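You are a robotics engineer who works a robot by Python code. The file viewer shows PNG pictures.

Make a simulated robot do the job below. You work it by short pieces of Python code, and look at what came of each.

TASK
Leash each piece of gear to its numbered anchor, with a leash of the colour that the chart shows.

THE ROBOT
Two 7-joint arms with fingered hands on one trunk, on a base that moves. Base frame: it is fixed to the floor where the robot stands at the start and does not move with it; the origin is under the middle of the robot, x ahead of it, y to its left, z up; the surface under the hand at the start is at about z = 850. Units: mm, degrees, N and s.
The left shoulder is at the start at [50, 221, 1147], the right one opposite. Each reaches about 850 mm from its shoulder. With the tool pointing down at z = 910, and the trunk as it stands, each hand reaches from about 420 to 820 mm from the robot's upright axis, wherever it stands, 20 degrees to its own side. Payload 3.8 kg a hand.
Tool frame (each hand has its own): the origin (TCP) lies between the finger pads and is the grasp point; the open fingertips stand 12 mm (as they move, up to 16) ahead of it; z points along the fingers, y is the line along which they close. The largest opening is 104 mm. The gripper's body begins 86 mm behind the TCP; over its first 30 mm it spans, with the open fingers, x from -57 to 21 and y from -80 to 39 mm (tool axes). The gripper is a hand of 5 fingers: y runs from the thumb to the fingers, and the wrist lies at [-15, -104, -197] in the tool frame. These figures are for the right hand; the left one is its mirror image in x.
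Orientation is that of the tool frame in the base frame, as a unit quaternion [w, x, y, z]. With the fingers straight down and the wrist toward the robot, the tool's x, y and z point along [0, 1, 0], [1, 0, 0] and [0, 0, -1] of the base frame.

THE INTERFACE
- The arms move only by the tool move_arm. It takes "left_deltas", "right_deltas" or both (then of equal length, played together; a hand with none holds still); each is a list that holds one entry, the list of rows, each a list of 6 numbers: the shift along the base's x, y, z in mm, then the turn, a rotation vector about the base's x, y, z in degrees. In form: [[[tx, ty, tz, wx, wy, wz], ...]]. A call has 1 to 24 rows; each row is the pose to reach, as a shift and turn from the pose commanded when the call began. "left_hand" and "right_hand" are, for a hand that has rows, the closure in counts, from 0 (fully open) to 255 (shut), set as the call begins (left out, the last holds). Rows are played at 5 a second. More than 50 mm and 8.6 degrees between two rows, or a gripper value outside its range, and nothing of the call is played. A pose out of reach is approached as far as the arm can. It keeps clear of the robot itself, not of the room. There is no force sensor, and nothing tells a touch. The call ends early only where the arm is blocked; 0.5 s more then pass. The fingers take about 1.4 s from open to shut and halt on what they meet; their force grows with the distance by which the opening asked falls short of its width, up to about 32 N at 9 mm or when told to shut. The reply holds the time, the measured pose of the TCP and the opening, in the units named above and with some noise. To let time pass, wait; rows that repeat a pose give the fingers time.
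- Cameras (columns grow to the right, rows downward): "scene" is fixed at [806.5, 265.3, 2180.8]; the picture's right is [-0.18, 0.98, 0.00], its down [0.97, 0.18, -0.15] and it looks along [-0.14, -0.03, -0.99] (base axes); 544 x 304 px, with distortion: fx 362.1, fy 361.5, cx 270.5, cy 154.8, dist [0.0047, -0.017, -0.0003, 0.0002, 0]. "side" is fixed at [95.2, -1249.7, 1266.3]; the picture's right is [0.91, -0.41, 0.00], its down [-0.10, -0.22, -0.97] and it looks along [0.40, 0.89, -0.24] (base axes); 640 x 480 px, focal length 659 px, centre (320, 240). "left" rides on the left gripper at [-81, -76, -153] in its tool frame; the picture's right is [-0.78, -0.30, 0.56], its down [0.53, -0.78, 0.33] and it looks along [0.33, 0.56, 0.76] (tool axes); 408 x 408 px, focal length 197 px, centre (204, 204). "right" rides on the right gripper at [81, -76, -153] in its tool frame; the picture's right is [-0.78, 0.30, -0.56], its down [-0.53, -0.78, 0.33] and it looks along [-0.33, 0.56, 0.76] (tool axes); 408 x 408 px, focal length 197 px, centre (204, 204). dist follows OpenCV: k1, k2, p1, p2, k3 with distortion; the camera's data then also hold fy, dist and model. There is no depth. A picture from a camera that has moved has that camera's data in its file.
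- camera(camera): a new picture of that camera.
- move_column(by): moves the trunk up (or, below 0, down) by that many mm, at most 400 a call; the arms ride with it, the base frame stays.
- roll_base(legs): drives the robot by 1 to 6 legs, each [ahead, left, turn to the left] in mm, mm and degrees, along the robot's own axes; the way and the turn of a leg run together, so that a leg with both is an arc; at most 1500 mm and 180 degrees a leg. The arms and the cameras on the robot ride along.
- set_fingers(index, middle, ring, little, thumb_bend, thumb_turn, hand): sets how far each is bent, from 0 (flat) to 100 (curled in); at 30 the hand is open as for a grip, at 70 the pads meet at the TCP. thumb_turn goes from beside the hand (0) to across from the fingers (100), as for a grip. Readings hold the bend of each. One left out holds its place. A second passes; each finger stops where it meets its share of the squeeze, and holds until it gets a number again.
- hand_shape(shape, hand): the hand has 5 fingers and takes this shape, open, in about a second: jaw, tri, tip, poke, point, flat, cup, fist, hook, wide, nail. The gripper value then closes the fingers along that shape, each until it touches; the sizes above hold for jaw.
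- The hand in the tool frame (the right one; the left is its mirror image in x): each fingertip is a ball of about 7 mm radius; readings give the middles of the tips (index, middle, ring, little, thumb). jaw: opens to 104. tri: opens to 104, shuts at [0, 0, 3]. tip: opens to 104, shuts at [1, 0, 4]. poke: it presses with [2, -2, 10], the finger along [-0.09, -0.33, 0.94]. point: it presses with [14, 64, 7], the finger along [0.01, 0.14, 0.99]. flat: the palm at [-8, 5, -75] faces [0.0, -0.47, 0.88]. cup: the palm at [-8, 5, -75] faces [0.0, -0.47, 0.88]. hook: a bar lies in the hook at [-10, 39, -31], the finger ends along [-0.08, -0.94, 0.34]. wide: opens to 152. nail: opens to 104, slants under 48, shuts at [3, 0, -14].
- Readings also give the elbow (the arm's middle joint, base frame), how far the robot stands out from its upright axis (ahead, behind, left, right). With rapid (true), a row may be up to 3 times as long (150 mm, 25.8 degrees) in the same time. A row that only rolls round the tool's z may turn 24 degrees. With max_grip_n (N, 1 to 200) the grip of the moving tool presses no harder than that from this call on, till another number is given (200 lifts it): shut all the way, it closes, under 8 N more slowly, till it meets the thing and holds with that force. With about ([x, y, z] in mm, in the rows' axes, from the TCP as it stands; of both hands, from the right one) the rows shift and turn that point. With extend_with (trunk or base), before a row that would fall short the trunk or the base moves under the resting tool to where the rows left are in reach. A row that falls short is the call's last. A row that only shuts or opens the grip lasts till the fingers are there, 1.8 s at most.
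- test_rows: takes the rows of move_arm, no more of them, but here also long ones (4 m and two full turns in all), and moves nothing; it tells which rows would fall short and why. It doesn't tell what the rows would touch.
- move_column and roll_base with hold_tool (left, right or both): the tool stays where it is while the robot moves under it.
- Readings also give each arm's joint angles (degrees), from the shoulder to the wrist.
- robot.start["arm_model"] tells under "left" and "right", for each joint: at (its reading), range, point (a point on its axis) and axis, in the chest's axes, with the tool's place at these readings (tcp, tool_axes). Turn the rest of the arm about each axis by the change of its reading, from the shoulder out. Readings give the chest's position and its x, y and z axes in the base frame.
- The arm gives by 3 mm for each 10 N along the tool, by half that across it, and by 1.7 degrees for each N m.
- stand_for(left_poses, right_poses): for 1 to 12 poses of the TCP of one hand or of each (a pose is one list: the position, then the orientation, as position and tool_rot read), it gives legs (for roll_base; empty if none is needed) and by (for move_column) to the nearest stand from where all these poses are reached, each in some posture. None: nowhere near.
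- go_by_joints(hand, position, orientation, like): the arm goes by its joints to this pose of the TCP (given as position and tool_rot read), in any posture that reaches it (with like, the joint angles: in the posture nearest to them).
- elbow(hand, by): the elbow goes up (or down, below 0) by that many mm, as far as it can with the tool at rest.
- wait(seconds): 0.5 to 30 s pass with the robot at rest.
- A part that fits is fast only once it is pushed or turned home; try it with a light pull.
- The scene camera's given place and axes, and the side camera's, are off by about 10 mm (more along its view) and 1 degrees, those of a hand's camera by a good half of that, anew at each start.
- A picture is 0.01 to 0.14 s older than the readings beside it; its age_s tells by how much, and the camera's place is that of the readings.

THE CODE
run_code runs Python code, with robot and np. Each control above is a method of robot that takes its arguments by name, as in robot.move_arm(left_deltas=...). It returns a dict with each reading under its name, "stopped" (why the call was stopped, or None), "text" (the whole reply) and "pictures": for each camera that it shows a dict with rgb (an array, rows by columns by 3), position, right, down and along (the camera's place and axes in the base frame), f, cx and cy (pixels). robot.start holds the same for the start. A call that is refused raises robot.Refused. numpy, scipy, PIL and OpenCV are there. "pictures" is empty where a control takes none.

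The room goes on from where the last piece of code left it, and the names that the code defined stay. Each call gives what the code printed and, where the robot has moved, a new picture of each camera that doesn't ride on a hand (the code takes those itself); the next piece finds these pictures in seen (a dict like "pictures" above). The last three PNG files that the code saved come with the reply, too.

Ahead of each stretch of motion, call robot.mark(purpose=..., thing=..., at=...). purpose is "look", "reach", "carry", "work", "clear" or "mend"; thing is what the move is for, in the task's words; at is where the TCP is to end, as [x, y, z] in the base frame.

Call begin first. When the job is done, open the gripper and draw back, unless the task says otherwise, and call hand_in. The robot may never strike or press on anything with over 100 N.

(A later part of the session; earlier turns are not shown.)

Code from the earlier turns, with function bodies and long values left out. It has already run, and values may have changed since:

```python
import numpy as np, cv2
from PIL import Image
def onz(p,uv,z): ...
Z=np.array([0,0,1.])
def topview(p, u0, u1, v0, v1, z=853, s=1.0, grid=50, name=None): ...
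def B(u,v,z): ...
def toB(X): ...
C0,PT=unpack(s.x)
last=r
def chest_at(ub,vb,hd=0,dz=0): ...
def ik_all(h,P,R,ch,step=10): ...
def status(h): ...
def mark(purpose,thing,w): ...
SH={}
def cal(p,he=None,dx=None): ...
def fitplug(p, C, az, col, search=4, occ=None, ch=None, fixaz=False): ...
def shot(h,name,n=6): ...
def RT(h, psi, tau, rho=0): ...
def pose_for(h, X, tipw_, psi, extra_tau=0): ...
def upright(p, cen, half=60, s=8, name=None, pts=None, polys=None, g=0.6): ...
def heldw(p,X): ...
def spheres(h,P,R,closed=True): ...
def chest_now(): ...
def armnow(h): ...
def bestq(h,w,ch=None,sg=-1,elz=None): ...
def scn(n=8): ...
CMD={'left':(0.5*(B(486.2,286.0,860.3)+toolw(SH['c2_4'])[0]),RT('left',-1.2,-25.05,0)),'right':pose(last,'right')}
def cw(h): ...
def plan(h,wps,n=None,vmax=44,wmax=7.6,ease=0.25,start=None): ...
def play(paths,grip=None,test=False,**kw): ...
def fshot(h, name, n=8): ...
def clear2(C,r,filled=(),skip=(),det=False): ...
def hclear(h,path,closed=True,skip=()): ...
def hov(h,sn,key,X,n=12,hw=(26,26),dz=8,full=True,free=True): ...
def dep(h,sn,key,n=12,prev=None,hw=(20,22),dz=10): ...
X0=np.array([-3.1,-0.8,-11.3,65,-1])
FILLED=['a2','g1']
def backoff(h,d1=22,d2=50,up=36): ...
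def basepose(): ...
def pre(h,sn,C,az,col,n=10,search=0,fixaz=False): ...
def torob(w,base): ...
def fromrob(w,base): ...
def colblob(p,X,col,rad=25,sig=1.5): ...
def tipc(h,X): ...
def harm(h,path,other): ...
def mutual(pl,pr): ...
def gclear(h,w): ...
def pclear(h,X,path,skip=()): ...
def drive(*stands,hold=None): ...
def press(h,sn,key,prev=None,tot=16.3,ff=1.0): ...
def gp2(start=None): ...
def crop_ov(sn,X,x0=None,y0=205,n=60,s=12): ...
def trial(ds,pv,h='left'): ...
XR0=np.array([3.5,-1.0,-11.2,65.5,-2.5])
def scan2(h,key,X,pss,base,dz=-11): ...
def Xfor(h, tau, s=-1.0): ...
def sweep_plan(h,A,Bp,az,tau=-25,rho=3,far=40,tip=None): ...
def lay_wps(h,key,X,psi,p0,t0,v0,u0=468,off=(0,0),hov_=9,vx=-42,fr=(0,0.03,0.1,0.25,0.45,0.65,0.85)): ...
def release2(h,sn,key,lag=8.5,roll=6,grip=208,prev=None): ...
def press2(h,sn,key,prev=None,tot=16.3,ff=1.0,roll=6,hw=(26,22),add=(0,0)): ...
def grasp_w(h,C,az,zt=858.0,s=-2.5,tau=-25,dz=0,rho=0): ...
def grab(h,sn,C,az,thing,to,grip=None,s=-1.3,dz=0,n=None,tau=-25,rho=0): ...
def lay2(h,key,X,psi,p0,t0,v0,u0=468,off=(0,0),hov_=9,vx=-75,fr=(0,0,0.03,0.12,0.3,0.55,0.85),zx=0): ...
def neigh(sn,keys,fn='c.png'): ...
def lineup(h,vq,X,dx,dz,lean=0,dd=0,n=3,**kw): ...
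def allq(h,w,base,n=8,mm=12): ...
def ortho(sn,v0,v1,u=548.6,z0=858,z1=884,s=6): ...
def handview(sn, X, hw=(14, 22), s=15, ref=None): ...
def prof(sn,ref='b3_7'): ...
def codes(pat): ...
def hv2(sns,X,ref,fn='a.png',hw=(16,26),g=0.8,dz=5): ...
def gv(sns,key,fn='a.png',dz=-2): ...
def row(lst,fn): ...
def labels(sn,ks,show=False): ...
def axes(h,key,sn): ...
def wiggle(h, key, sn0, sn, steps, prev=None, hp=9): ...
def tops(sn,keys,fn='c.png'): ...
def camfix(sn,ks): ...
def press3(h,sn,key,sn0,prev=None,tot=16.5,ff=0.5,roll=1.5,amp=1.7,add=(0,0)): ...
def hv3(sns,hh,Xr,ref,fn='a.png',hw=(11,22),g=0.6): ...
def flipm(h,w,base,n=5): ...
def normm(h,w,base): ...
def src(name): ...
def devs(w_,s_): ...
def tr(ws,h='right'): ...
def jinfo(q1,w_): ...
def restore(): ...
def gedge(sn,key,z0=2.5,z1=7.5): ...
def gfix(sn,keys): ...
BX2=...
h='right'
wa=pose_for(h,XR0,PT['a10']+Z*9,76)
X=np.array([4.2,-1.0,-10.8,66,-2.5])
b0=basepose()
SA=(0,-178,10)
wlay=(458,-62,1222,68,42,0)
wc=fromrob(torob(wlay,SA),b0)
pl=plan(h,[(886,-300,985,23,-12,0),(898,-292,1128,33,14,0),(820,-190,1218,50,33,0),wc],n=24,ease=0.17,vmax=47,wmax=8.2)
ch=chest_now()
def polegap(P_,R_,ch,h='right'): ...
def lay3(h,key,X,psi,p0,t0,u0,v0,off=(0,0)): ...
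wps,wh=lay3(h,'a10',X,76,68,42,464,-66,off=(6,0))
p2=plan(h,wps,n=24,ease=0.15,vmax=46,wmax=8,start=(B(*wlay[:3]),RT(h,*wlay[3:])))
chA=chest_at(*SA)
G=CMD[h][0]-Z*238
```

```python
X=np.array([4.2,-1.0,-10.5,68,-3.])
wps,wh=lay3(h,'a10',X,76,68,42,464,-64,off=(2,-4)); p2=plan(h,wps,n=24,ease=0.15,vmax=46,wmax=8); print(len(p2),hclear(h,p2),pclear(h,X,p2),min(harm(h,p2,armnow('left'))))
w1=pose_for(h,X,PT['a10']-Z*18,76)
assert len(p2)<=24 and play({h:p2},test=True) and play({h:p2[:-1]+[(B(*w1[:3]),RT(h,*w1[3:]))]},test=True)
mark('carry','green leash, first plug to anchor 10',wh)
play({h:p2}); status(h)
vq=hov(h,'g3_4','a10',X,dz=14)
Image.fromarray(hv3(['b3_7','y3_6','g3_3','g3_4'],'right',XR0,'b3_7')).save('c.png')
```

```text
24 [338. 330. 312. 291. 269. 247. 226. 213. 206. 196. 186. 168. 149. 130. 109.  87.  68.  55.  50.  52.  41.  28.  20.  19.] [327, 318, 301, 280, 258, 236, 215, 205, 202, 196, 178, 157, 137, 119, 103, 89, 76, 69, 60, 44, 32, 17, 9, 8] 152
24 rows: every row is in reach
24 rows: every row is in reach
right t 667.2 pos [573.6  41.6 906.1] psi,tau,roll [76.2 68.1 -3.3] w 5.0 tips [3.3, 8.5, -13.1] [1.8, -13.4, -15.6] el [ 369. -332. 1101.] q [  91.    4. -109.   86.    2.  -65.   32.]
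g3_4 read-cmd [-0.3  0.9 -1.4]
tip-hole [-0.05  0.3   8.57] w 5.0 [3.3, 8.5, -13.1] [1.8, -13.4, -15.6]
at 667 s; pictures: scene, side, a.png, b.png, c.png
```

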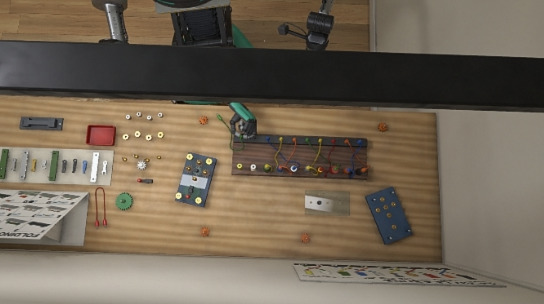

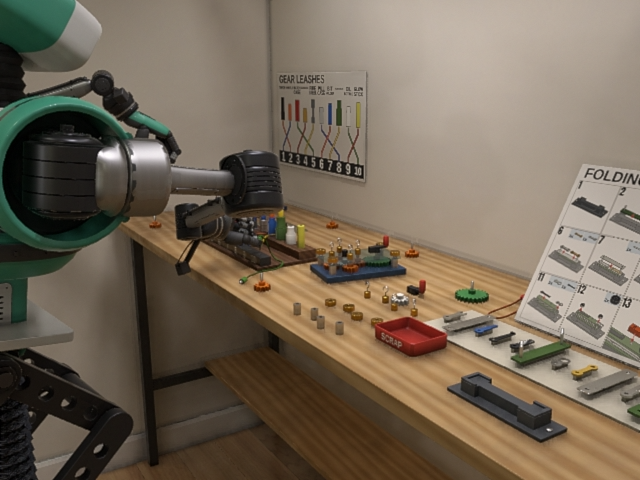

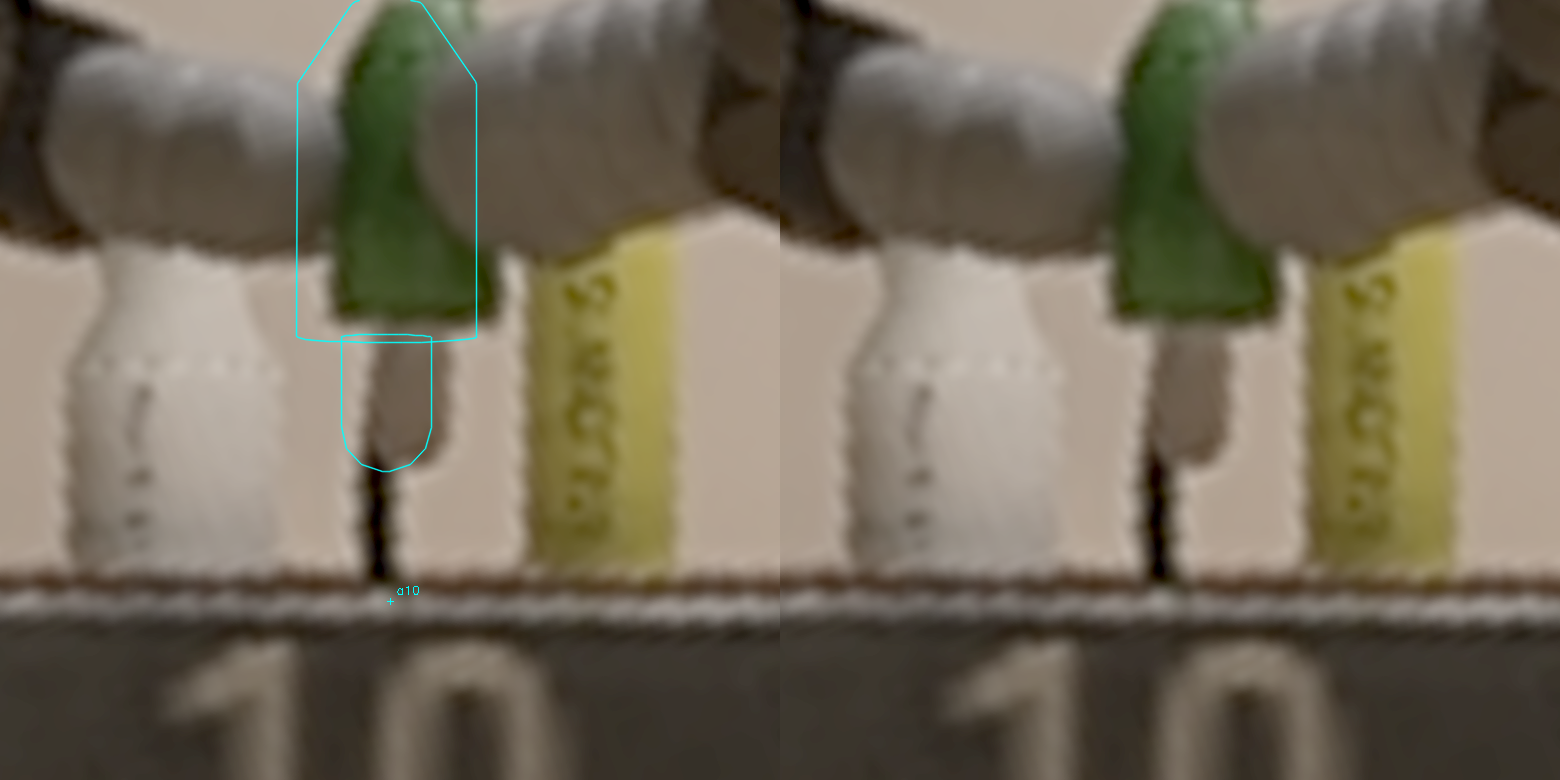

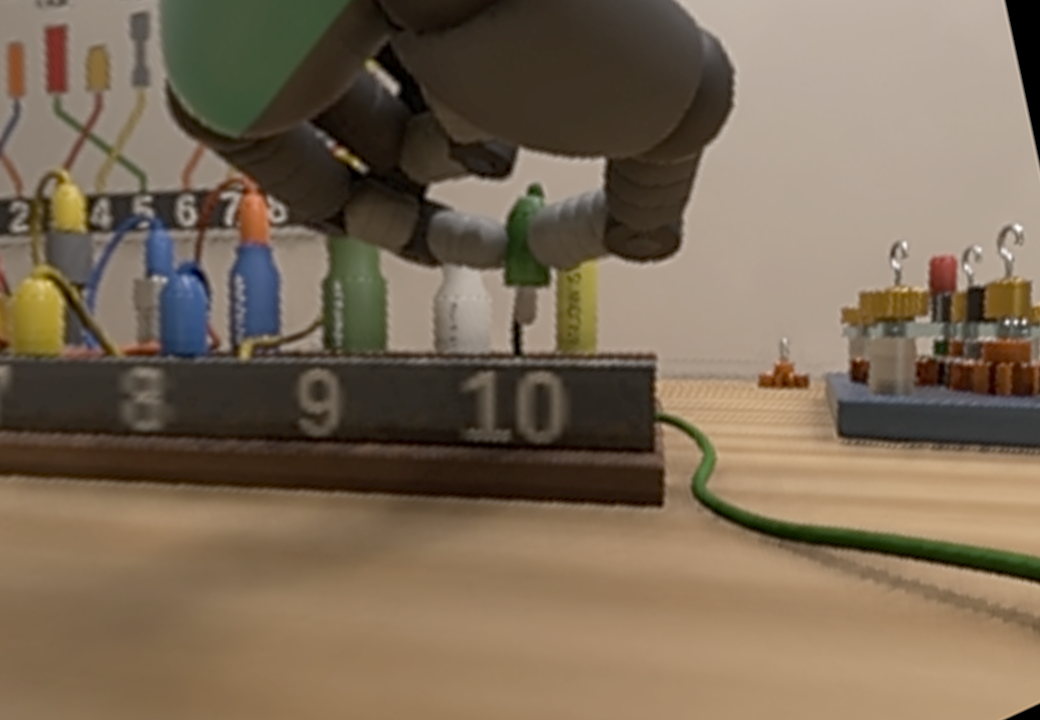

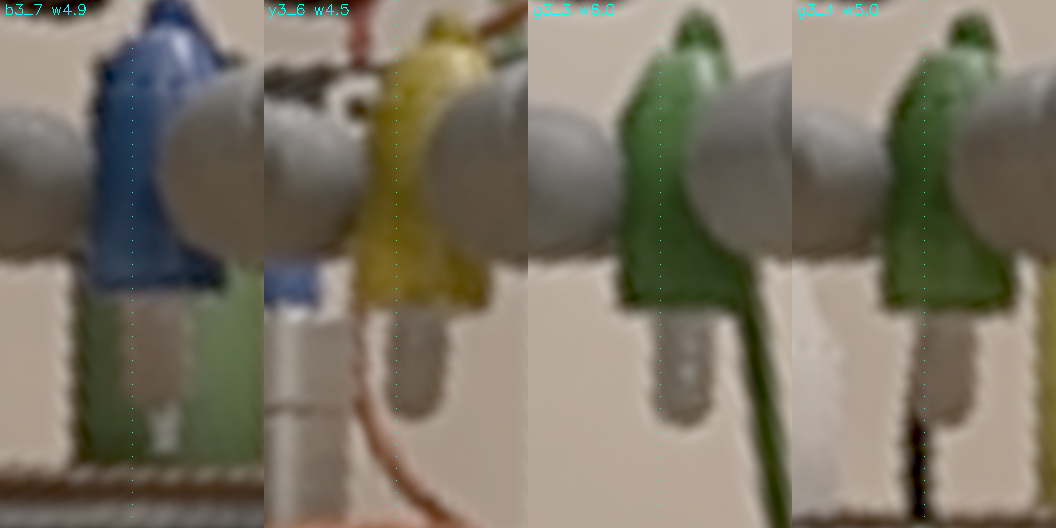

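```python
print(labels('g3_4',range(6,11))[0], 'ref',labels('y3_6',range(7,11))[0],labels('y3_7',range(7,11))[0],labels('b3_7',range(7,11))[0])
d_=camfix('g3_4',range(7,10)); print('cam',toB(cal(SH['g3_4'])['position']).round(1))
print([(k,tuple(map(float,gedge('g3_4',k,20,30)))) for k in('g10',)])
neigh('g3_4',['a6','a7','a8'])
p=SH['g3_4']; a_b,r_b=axes(h,'a10','g3_4'); F,dd_=heldw(p,XR0); e=toB(F+9*dd_-PT['a10']); print(e.round(2),'depth %.2f right %.2f'%(e@a_b,e@r_b),a_b)
q=cal(SH['g3_3']); i0,_=upright(q,PT['a9'],(90,50),6,None,{k:PT[k] for k in('a7','a8','a9','a10')},None,g=0.6); Image.fromarray(i0).save('a.png')
S=scn(12); topview(S,420,720,-160,200,z=857,s=2.6,name='b.png');
```

```text
{6: np.float64(-0.68), 7: np.float64(-0.89), 8: np.float64(-0.5), 9: np.float64(-1.07), 10: np.float64(-1.75)} ref {7: np.float64(-1.04), 8: np.float64(-0.18), 9: np.float64(-0.41)} {7: np.float64(-0.04), 8: np.float64(0.33), 9: np.float64(-0.12)} {7: np.float64(0.24), 8: np.float64(0.96), 9: np.float64(0.22), 10: np.float64(-1.17)}
g3_4 labels [-0.6 -0.5 -0.7] true-est [0.1 0.7 0. ]
cam [393.9   9.2 887.1]
[('g10', (1.32, 8.16, 2.3, 7.0, 281.0))]
view az [53, 46, 37]
[0.36 0.3  9.49] depth 0.41 right -0.23 [ 0.98  0.19 -0.  ]
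at 667 s; pictures: c.png, a.png, b.png
```

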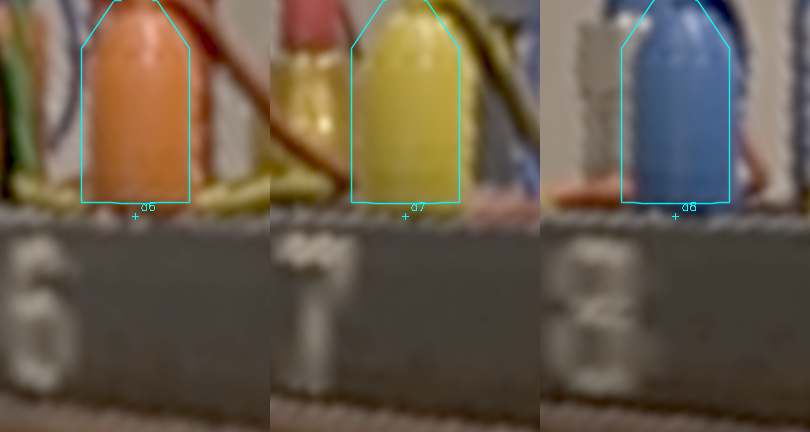

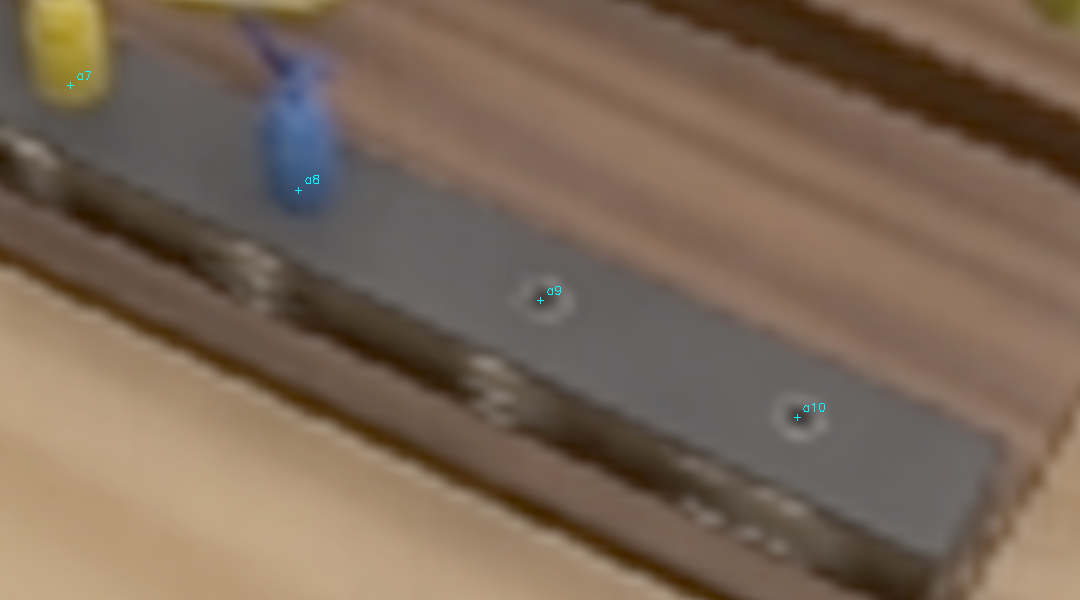

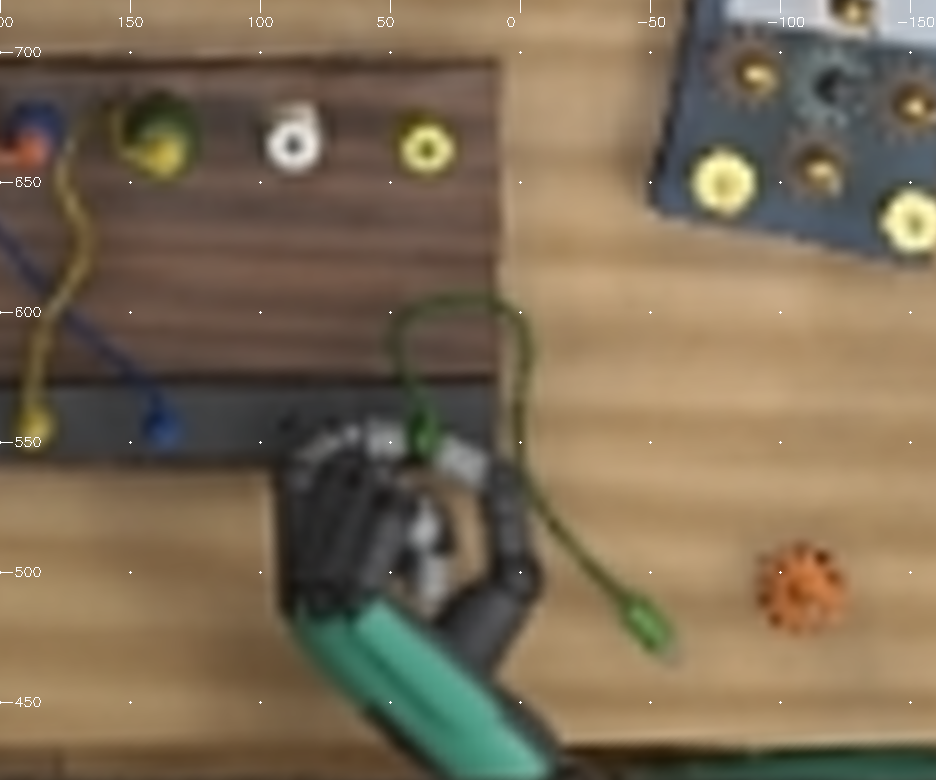

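```python
mark('work','green leash, plug into anchor 10',pose_for(h,X,PT['a10']-Z*9,76))
lineup(h,vq,X,-0.25,-11.8,-1,-0.85,n=4,grip=255,max_grip_n=8)
im=dep(h,'g3_5','a10',hw=(26,22)); d2=camfix('g3_5',range(7,10))
Image.fromarray(hv3(['g3_4','g3_5'],'right',XR0,'b3_7')).save('c.png')
```

```text
g3_5 lag(read-cmd) [0.6 0.3 0.4] w 4.6 [3.3, 8.5, -13.1] [1.8, -13.4, -15.6]
g3_5 labels [0.7 0.8 0.7] true-est [-0.1 -0.8  0. ]
at 668 s; pictures: scene, side, a.png, c.png
```

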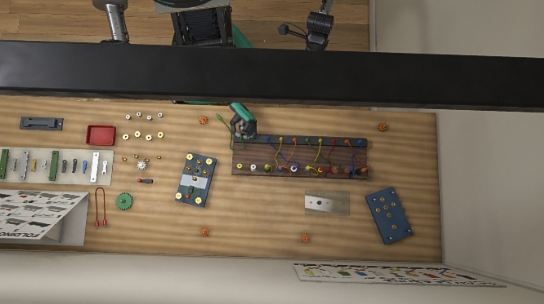

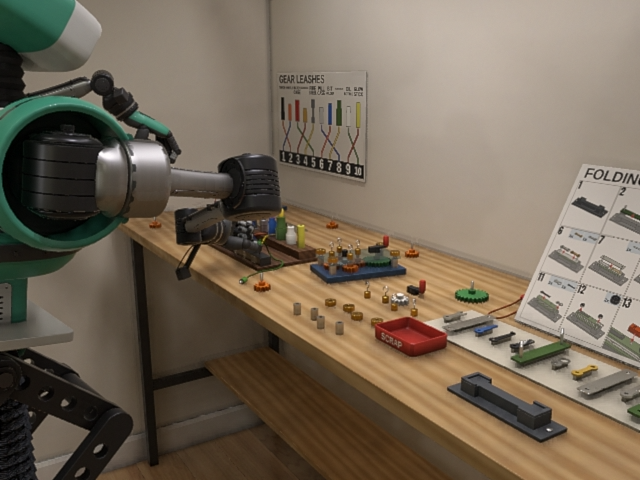

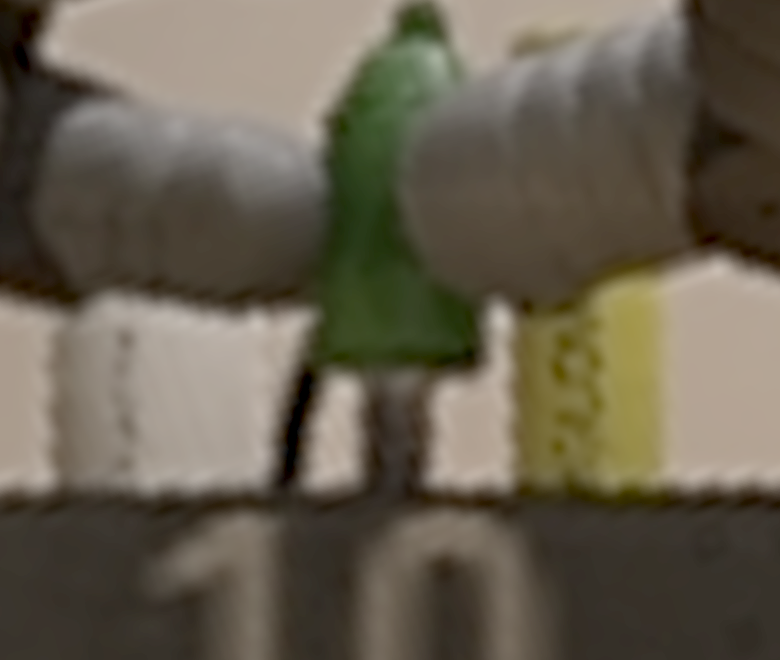

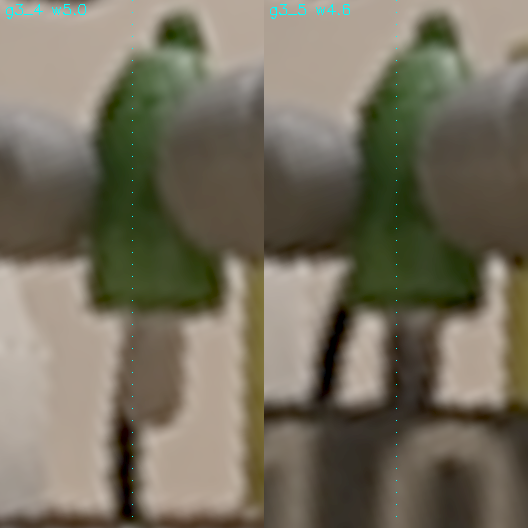

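```python
mark('work','green leash, press plug home in anchor 10',np.array(cw(h)[:3])-[0,0,16.2])
im=press2(h,'g3_6','a10',prev=im,tot=16.2,ff=0.85,roll=2,add=(0,0)); tops('g3_6',('a7','a8','a10'))
```

```text
g3_6 lag(read-cmd) [-0.7  0.6  8.1] w 2.3 [2.7, 7.9, -13.3] [1.4, -11.9, -15.2]
camera below top 16.7 roll -4.3
at 670 s; pictures: scene, side, a.png, c.png
```

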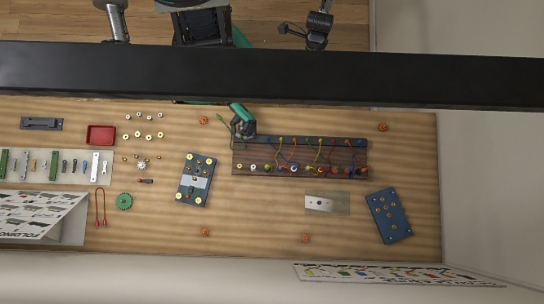

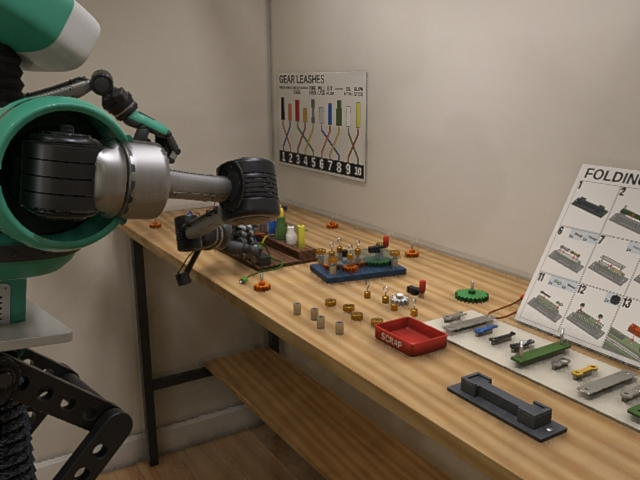

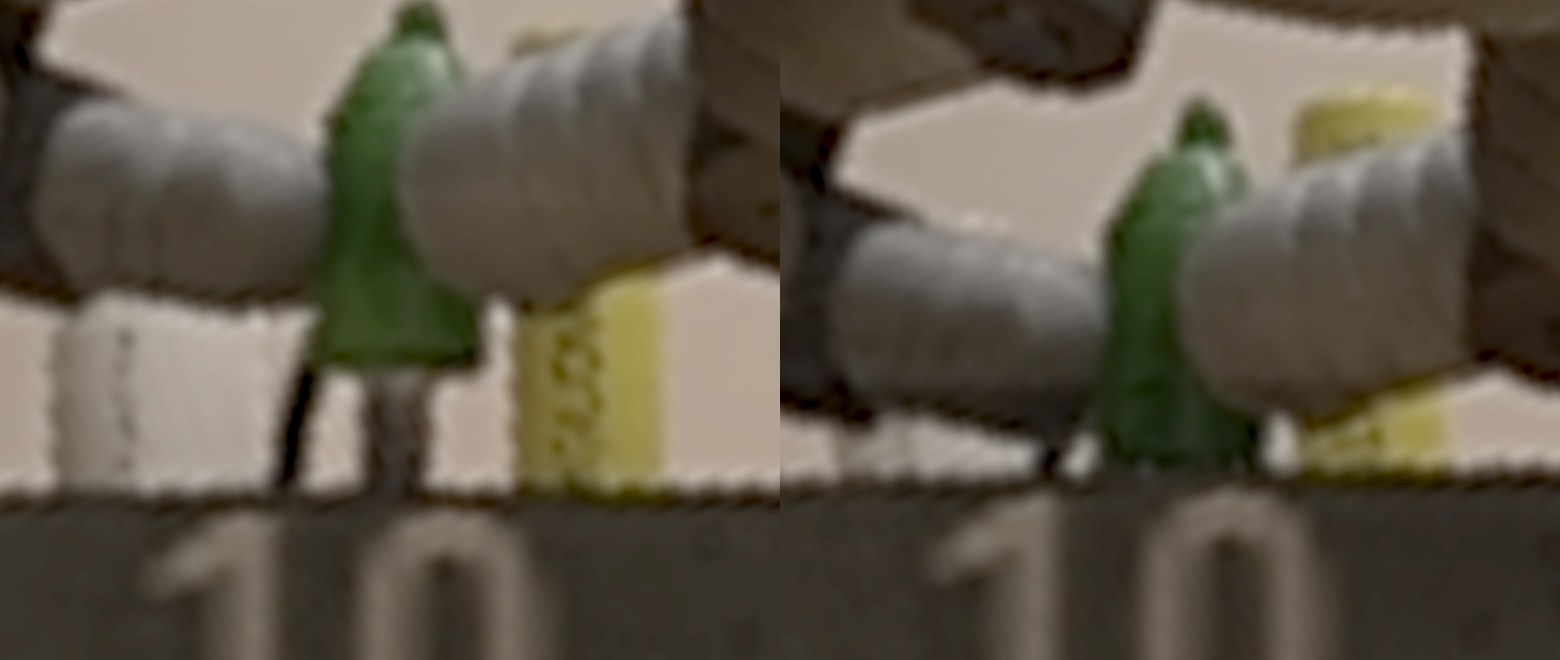

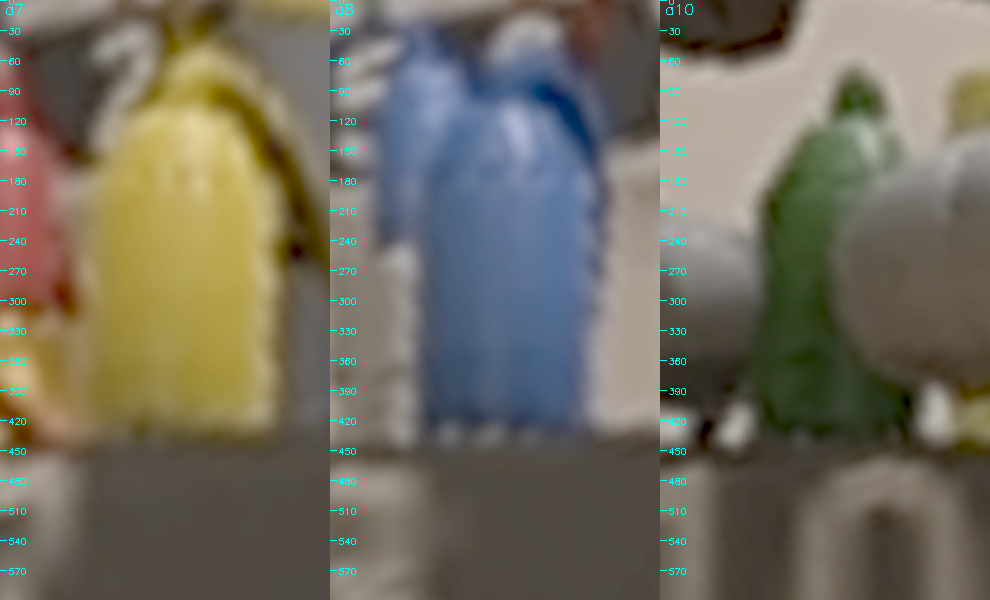

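```python
mark('clear','green leash plug in anchor 10',np.array(cw(h)[:3])+[0,0,9])
im=release2(h,'g3_7','a10',lag=9.0,roll=2,grip=210,prev=im); status(h)
S=scn(24); C,az,e=fitplug(S,B(481,-48,857),-140,'g',3); print(toB(C).round(1),round(az,1),e); b0=basepose()
for t in (-25,-28,-31):
    w=grasp_w('left',C,az,s=-2.5,tau=t); b=bestq('left',w); print(t,np.round(w,1),gclear('left',w),None if b is None else (b[0].round(),round(b[1])))
    scan2('left','g9',Xfor('left',t,-2.5),(-10,-17,-24,-31),tuple(b0),dz=-9.5)
```

```text
g3_7 lag(read-cmd) [ 0.3  0.9 -0.9] w 19.2 [1.4, 16.0, -12.1] [1.2, -17.5, -15.3]
right t 672.3 pos [573.6  41.6 887.3] psi,tau,roll [76.  68.7 -2.1] w 19.2 tips [1.4, 16.0, -12.1] [1.2, -17.5, -15.3] el [ 366. -328. 1098.] q [  89.    3. -111.   84.    0.  -65.   32.]
[478.5 -48.1 857. ] -142.7 0.012231174789793143
-25 [477.3 -49.3 844.3 -52.7 -25.    0. ] (np.float64(-3.2), 26, [517.0, -78.0, 883.0]) (array([ 67.,  38., -68.,  83., 103., -63., -22.]), 52)
-10 [10.7, 2.0, [673.0, 42.0, 932.0, 8.0], 31.7] ([74, 13, -72, 65, -7, -79, 12], 36, [268, 133, 1036]) cam [563. -63. 919.]
-17 [10.8, 2.0, [673.0, 42.0, 932.0, 8.0], 39.0] ([74, 18, -74, 72, -4, -74, 11], 41, [258, 160, 1036]) cam [545. -49. 919.]
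-24 [12.0, 2.0, [673.0, 42.0, 932.0, 8.0], 33.0] ([74, 23, -75, 78, -2, -69, 9], 46, [247, 183, 1038]) cam [529. -32. 919.]
-31 [7.8, 25.0, [673.0, 42.0, 932.0, 8.0], 31.7] ([69, 27, -69, 82, -3, -62, 3], 50, [231, 197, 1022]) cam [516. -14. 919.]
-28 [476.8 -49.8 844.5 -52.7 -28.    0. ] (np.float64(-2.1), 26, [518.0, -78.0, 883.0]) (array([ 66.,  36., -67.,  81., 105., -65., -23.]), 50)
-10 [13.3, 2.0, [673.0, 42.0, 932.0, 8.0], 32.2] ([72, 13, -67, 66, -8, -79, 10], 36, [264, 133, 1028]) cam [563. -63. 928.]
-17 [13.3, 2.0, [673.0, 42.0, 932.0, 8.0], 44.2] ([71, 18, -69, 73, -5, -74, 8], 41, [254, 158, 1027]) cam [545. -49. 928.]
-24 [13.4, 25.0, [673.0, 42.0, 932.0, 8.0], 39.8] ([71, 23, -69, 78, -2, -68, 6], 46, [243, 180, 1027]) cam [529. -32. 928.]
-31 [8.7, 25.0, [673.0, 42.0, 932.0, 8.0], 38.7] ([70, 27, -69, 82, 1, -62, 2], 50, [232, 199, 1027]) cam [515. -14. 928.]
-31 [476.2 -50.2 844.8 -52.7 -31.    0. ] (np.float64(-1.0), 26, [519.0, -77.0, 882.0]) (array([ 66.,  35., -66.,  78., 107., -67., -24.]), 48)
-10 [15.9, 2.0, [673.0, 42.0, 932.0, 8.0], 34.0] ([73, 14, -68, 66, -4, -78, 11], 37, [265, 138, 1033]) cam [563. -63. 937.]
-17 [15.9, 2.0, [673.0, 42.0, 932.0, 8.0], 44.6] ([72, 19, -69, 73, -1, -73, 9], 42, [255, 162, 1032]) cam [545. -49. 937.]
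-24 [14.2, 25.0, [673.0, 42.0, 932.0, 8.0], 44.3] ([72, 23, -69, 78, 2, -68, 6], 46, [244, 183, 1032]) cam [529. -32. 937.]
-31 [9.6, 25.0, [673.0, 42.0, 932.0, 8.0], 43.9] ([71, 28, -69, 82, 5, -61, 2], 51, [233, 201, 1032]) cam [515. -14. 937.]
at 672 s; pictures: scene, side, a.png
```

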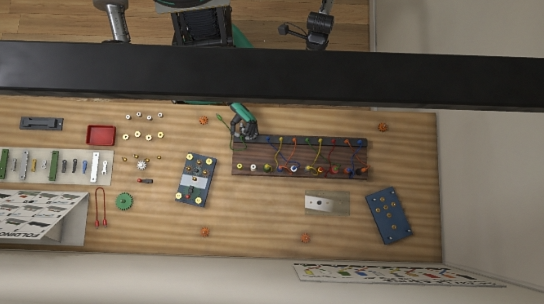

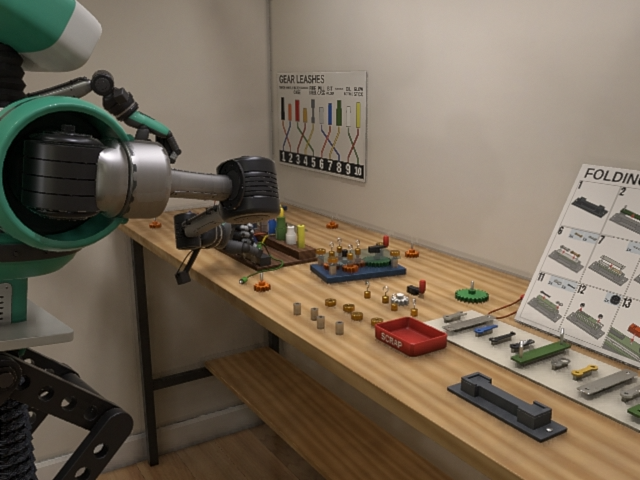

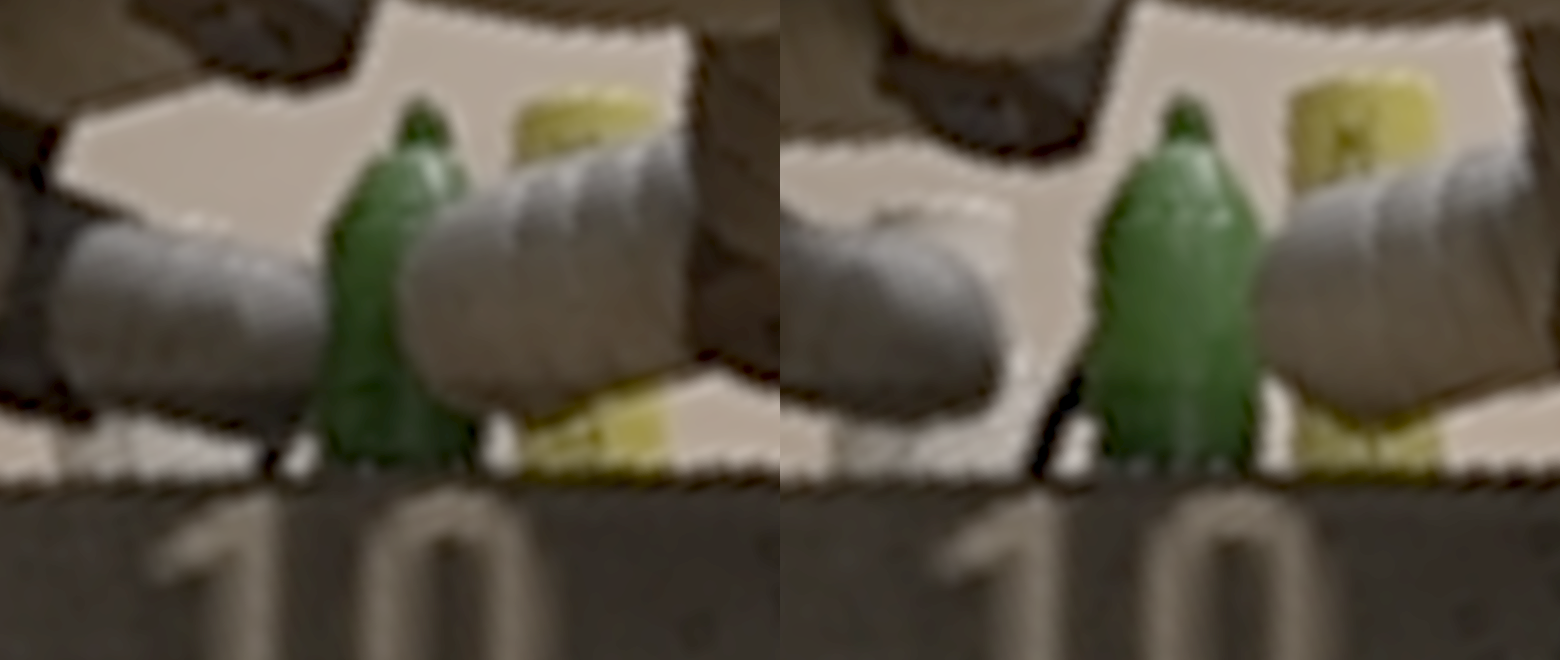

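```python
BX2=np.array([b for b in BX2.tolist() if not(b[0]==470 and b[1]==515)]+[[472,512,-127,-87,850,866],[487,497,-112,-102,850,887]],float)
for _ in range(2): fshot('left','tmp',2); fshot('right','tmp',2)
wpk=fromrob((510,-250,1070,36,8,0),b0); print(np.round(wpk))
bo=backoff('right',d1=22,d2=50,up=36); print(np.round(bo))
pr=plan('right',bo+[(530,-70,1005,62,45,0),(545,-215,1050,54,24,0),wpk],ease=0.2,n=20)
wp=grasp_w('left',C,az,s=-2,tau=-28,dz=16); print(gclear('left',grasp_w('left',C,az,s=-2.5,tau=-28)))
plL=plan('left',[(440,110,1030,-24,-10,0),(wp[0]-6,wp[1]+28,wp[2]+62,wp[3]+4,-24,0),wp],n=16,ease=0.25); plL=[CMD['left']]*8+plL
print(len(pr),len(plL)); assert play({'left':plL,'right':pr},test=True)
mm=mutual(plL,pr); print(mm); print(hclear('right',pr)); print(hclear('left',plL)); ch=chest_now(); print([polegap(P_,R_,ch) for P_,R_ in pr[::4]+pr[-1:]])
assert min(mm)>60
mark('reach','green leash, second plug',wp)
play({'left':plL,'right':pr},grip={'left':196}); status('left'); status('right')
h='left'
for _ in range(3): fshot(h,'g4_0',3)
C,az=pre(h,'g4_0',C,az,'g')
```

```text
tmp read-cmd [-0.4  0.2 -1.5]
tmp read-cmd [ 0.3  0.9 -0.9]
tmp read-cmd [-0.3  0.1 -1. ]
tmp read-cmd [ 0.2  0.6 -0.6]
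[ 543. -334. 1070.   46.    8.    0.]
[[553.  46. 900.  76.  69.  -2.]
 [528.  52. 942.  76.  65.   0.]]
(np.float64(3.8), 1, [543.0, -12.0, 901.0])
20 24
24 rows: every row is in reach
[204, 197, 183, 163, 155, 170, 183, 197, 216, 235, 249, 250, 255, 263, 264, 269, 277, 280, 277, 272, 275, 278, 281, 281]
[ -2.   4.  19.  40.  56.  67.  80.  98. 116. 127. 133. 138. 143. 149. 156. 168. 175. 178. 179. 180.]
[198. 198. 198. 198. 198. 198. 198. 198. 198. 196. 193. 184. 174. 164. 155. 134. 117.  90.  64.  48.  32.  18.  15.  14.]
[84, 84, 66, 43, 23, 18]
left t 678.0 pos [476.5 -49.7 859.7] psi,tau,roll [-52.5 -28.   -0.2] w 23.5 tips [-2.6, 20.5, -14.1] [-3.2, -19.8, -15.6] el [ 213.  253. 1086.] q [ 84.  40. -89.  83. 121. -56. -26.]
right t 678.0 pos [ 543.5 -332.6 1069.8] psi,tau,roll [46.   8.   0.1] w 18.9 tips [1.4, 16.0, -12.1] [1.2, -17.5, -15.3] el [ 251. -627. 1160.] q [101.  71. -72. 113.  88. -72.   4.]
g4_0 read-cmd [-0.3  0.2 -0.9]
g4_0 read-cmd [-0.2  0.1 -0.6]
g4_0 read-cmd [-0.2  0.1 -0.4]
g4_0 read-cmd [-0.1  0.1 -0.3]
plug [479.6 -48.9 857. ] -139.6 rms 0.059 tips [492.  -63.5 873.6] [467.6 -31.5 875.1]
at 678 s; pictures: scene, side, a.png
```

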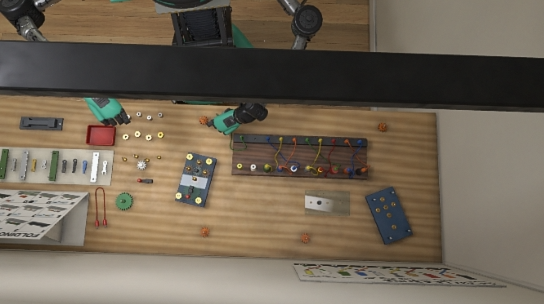

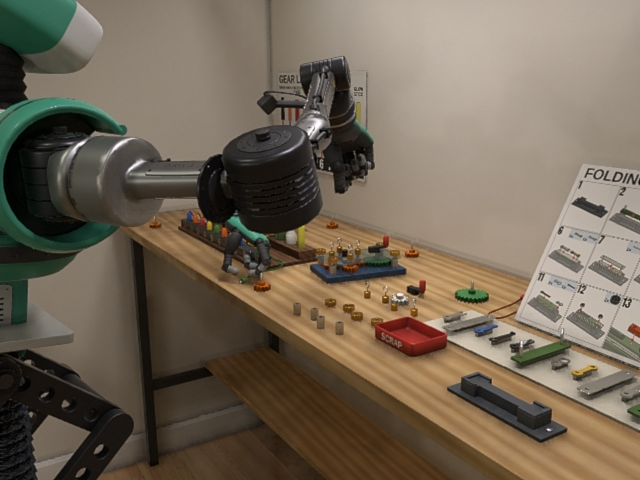

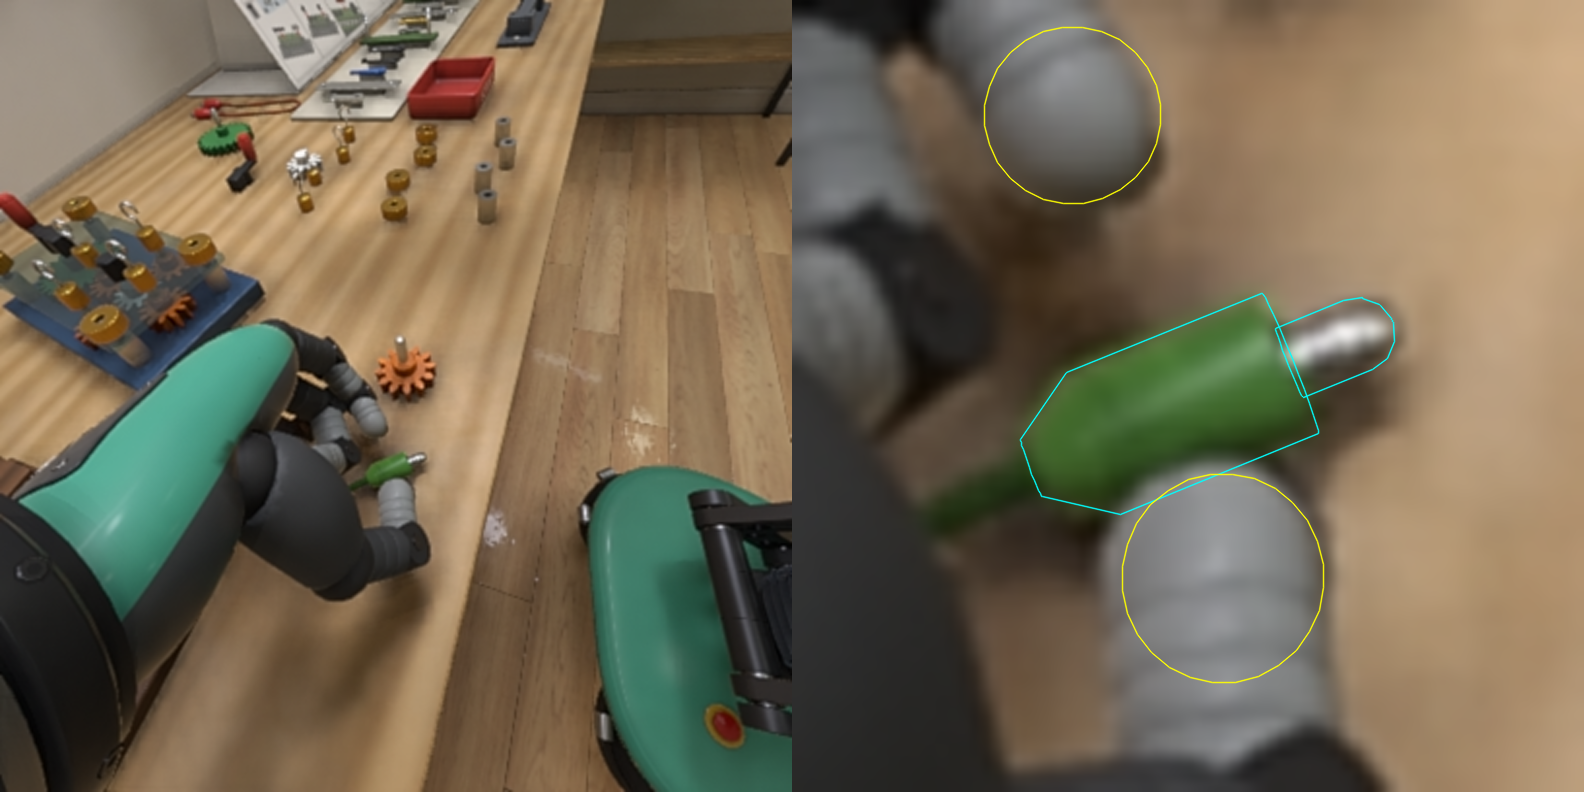

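```python
w=grasp_w(h,C,-140,s=-2.5,tau=-28); print(clear2(*spheres(h,B(*w[:3]),RT(h,*w[3:])),FILLED,(),True),gclear(h,w))
assert clear2(*spheres(h,B(*w[:3]),RT(h,*w[3:])),FILLED,(),True)[0]>2
Xe=Xfor(h,-28,-2.5); wg=pose_for(h,Xe,PT['g9']+Z*10,-20)
X=grab(h,'g4_1',C,-140,'green leash, second plug to the oil bottle',wg,s=-2.5,tau=-28,dz=-0.1)
Image.fromarray(hv3(['o2_1','y4_1','b4_1','g4_1'],'left',X0,'o2_2')).save('c.png')
```

```text
(np.float64(17.0), 4, [562.0, 42.0, 905.0, 6.0], np.float64(-2.3)) (np.float64(3.0), 1, [542.0, -10.0, 901.0])
left t 679.0 pos [478.9 -51.5 844.7] psi,tau,roll [-50.4 -28.   -0.1] w 23.5 tips [-2.6, 20.5, -14.1] [-3.2, -19.8, -15.6] el [ 211.  251. 1086.] q [ 82.  40. -91.  82. 121. -53. -26.]
left t 679.9 pos [478.9 -51.3 844.7] psi,tau,roll [-50.3 -28.    0.1] w 8.6 tips [-2.8, 9.6, -13.3] [-2.8, -13.7, -15.7] el [ 211.  251. 1086.] q [ 82.  40. -91.  82. 121. -53. -25.]
left t 680.8 pos [479.8 -50.5 846.6] psi,tau,roll [-50.3 -28.    0.1] w 6.1 tips [-3.3, 9.3, -12.4] [-2.4, -13.2, -14.1] el [ 211.  251. 1086.] q [ 82.  40. -90.  82. 121. -53. -25.]
left t 682.0 pos [479.1 -51.5 874.1] psi,tau,roll [-50.2 -27.8   0. ] w 6.2 tips [-3.3, 9.3, -12.4] [-1.4, -14.1, -15.2] el [ 211.  257. 1098.] q [ 85.  41. -89.  85. 121. -55. -22.]
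g4_1 read-cmd [ 0.2 -0.2  1.2]
X [ -4.3  -0.8 -10.5  62.   -1. ]
at 682 s; pictures: scene, side, a.png, b.png, c.png
```

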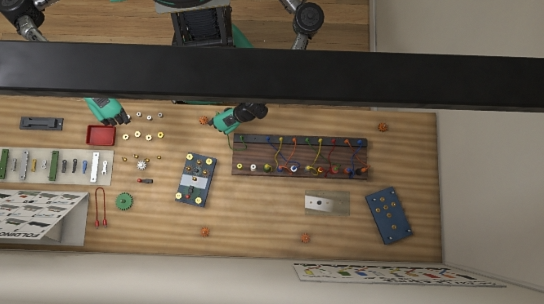

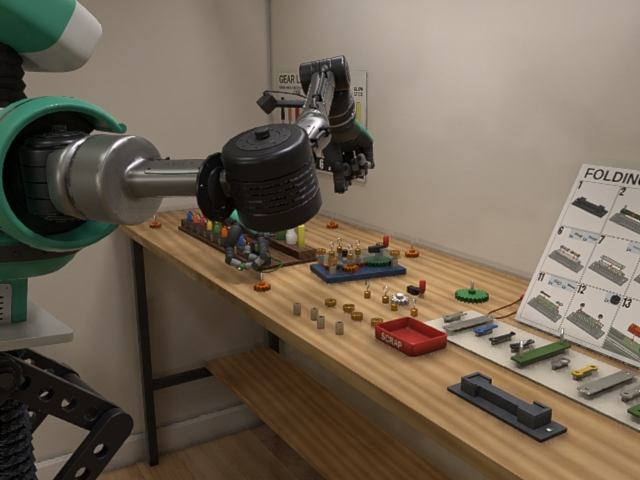

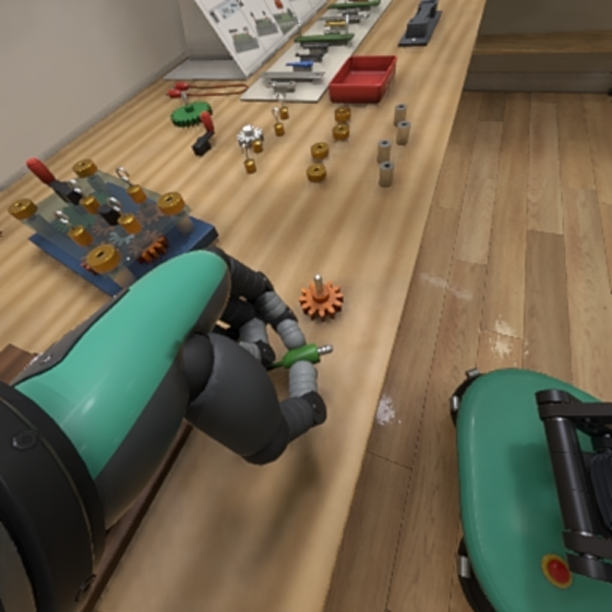

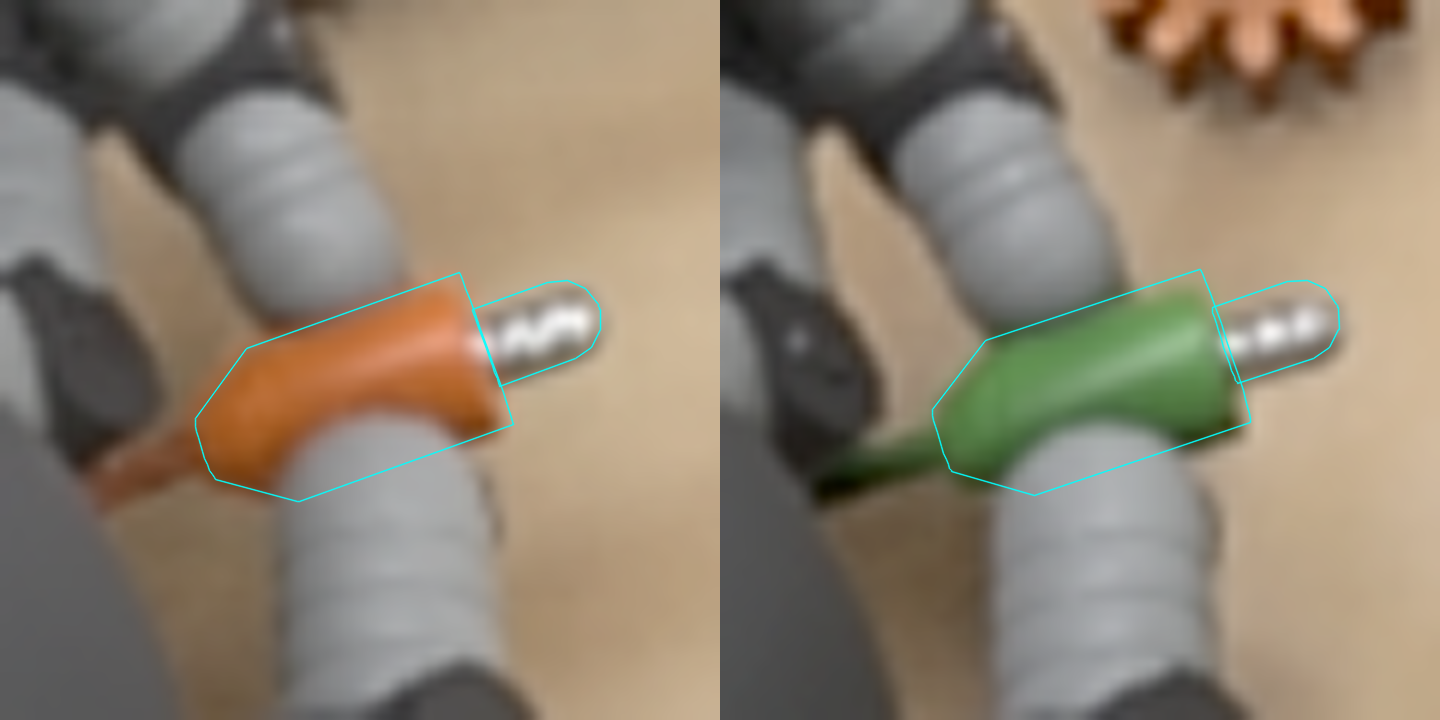

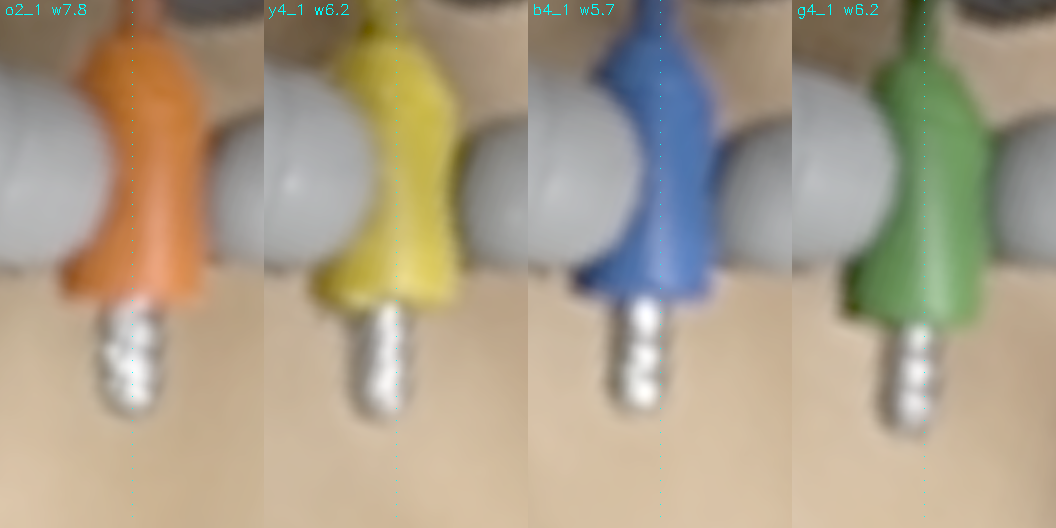

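```python
X=np.array([-4.5,-1.0,-10.6,62,-1.]); wg=pose_for(h,X,PT['g9']+Z*10,-20)
pl=plan(h,[(492,-36,958,-46,-15,0),(555,30,1066,-34,16,0),(638,90,1056,-24,44,0),(wg[0]-4,wg[1]-1,wg[2]+40,-20,wg[4]-2,wg[5]),wg],ease=0.2,n=21); print(len(pl),hclear(h,pl),pclear(h,X,pl)); assert play({h:pl},test=True)
print(min(harm(h,pl,armnow('right'))), max(np.linalg.norm(P_-PT['a10']-Z*24) for P_,R_ in pl)); assert min(hclear(h,pl))>8
mark('carry','green leash, second plug to the oil bottle',wg)
play({h:pl},grip={h:255},max_grip_n=8); status(h)
vq=hov(h,'g4_2','g9',X,dz=14); neigh('g4_2',('g6','g7','g8','g9','g10'))
```

```text
21 [ 20.  26.  47.  67.  90. 117. 132. 144. 153. 156. 154. 151. 133. 117. 105.  87.  62.  41.  35.  25.  24.] [32, 39, 55, 78, 104, 130, 136, 144, 148, 147, 142, 139, 133, 113, 98, 78, 54, 41, 21, 11, 9]
21 rows: every row is in reach
221 176.08855638810758
left t 686.7 pos [678.  101.2 946.5] psi,tau,roll [-19.9  61.9  -0.9] w 6.4 tips [-4.6, 8.8, -14.1] [-3.0, -13.1, -15.2] el [ 278.  165. 1178.] q [ 106.   18. -119.   76.   29.  -66.   36.]
g4_2 read-cmd [-0.1  0.1 -1.3]
tip-hole [-0.03 -0.    9.64] w 6.4 [-4.6, 8.8, -14.1] [-3.0, -13.1, -15.2]
view az [65, 60, 54, 45, 32]
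at 687 s; pictures: scene, side, a.png, b.png, c.png
```

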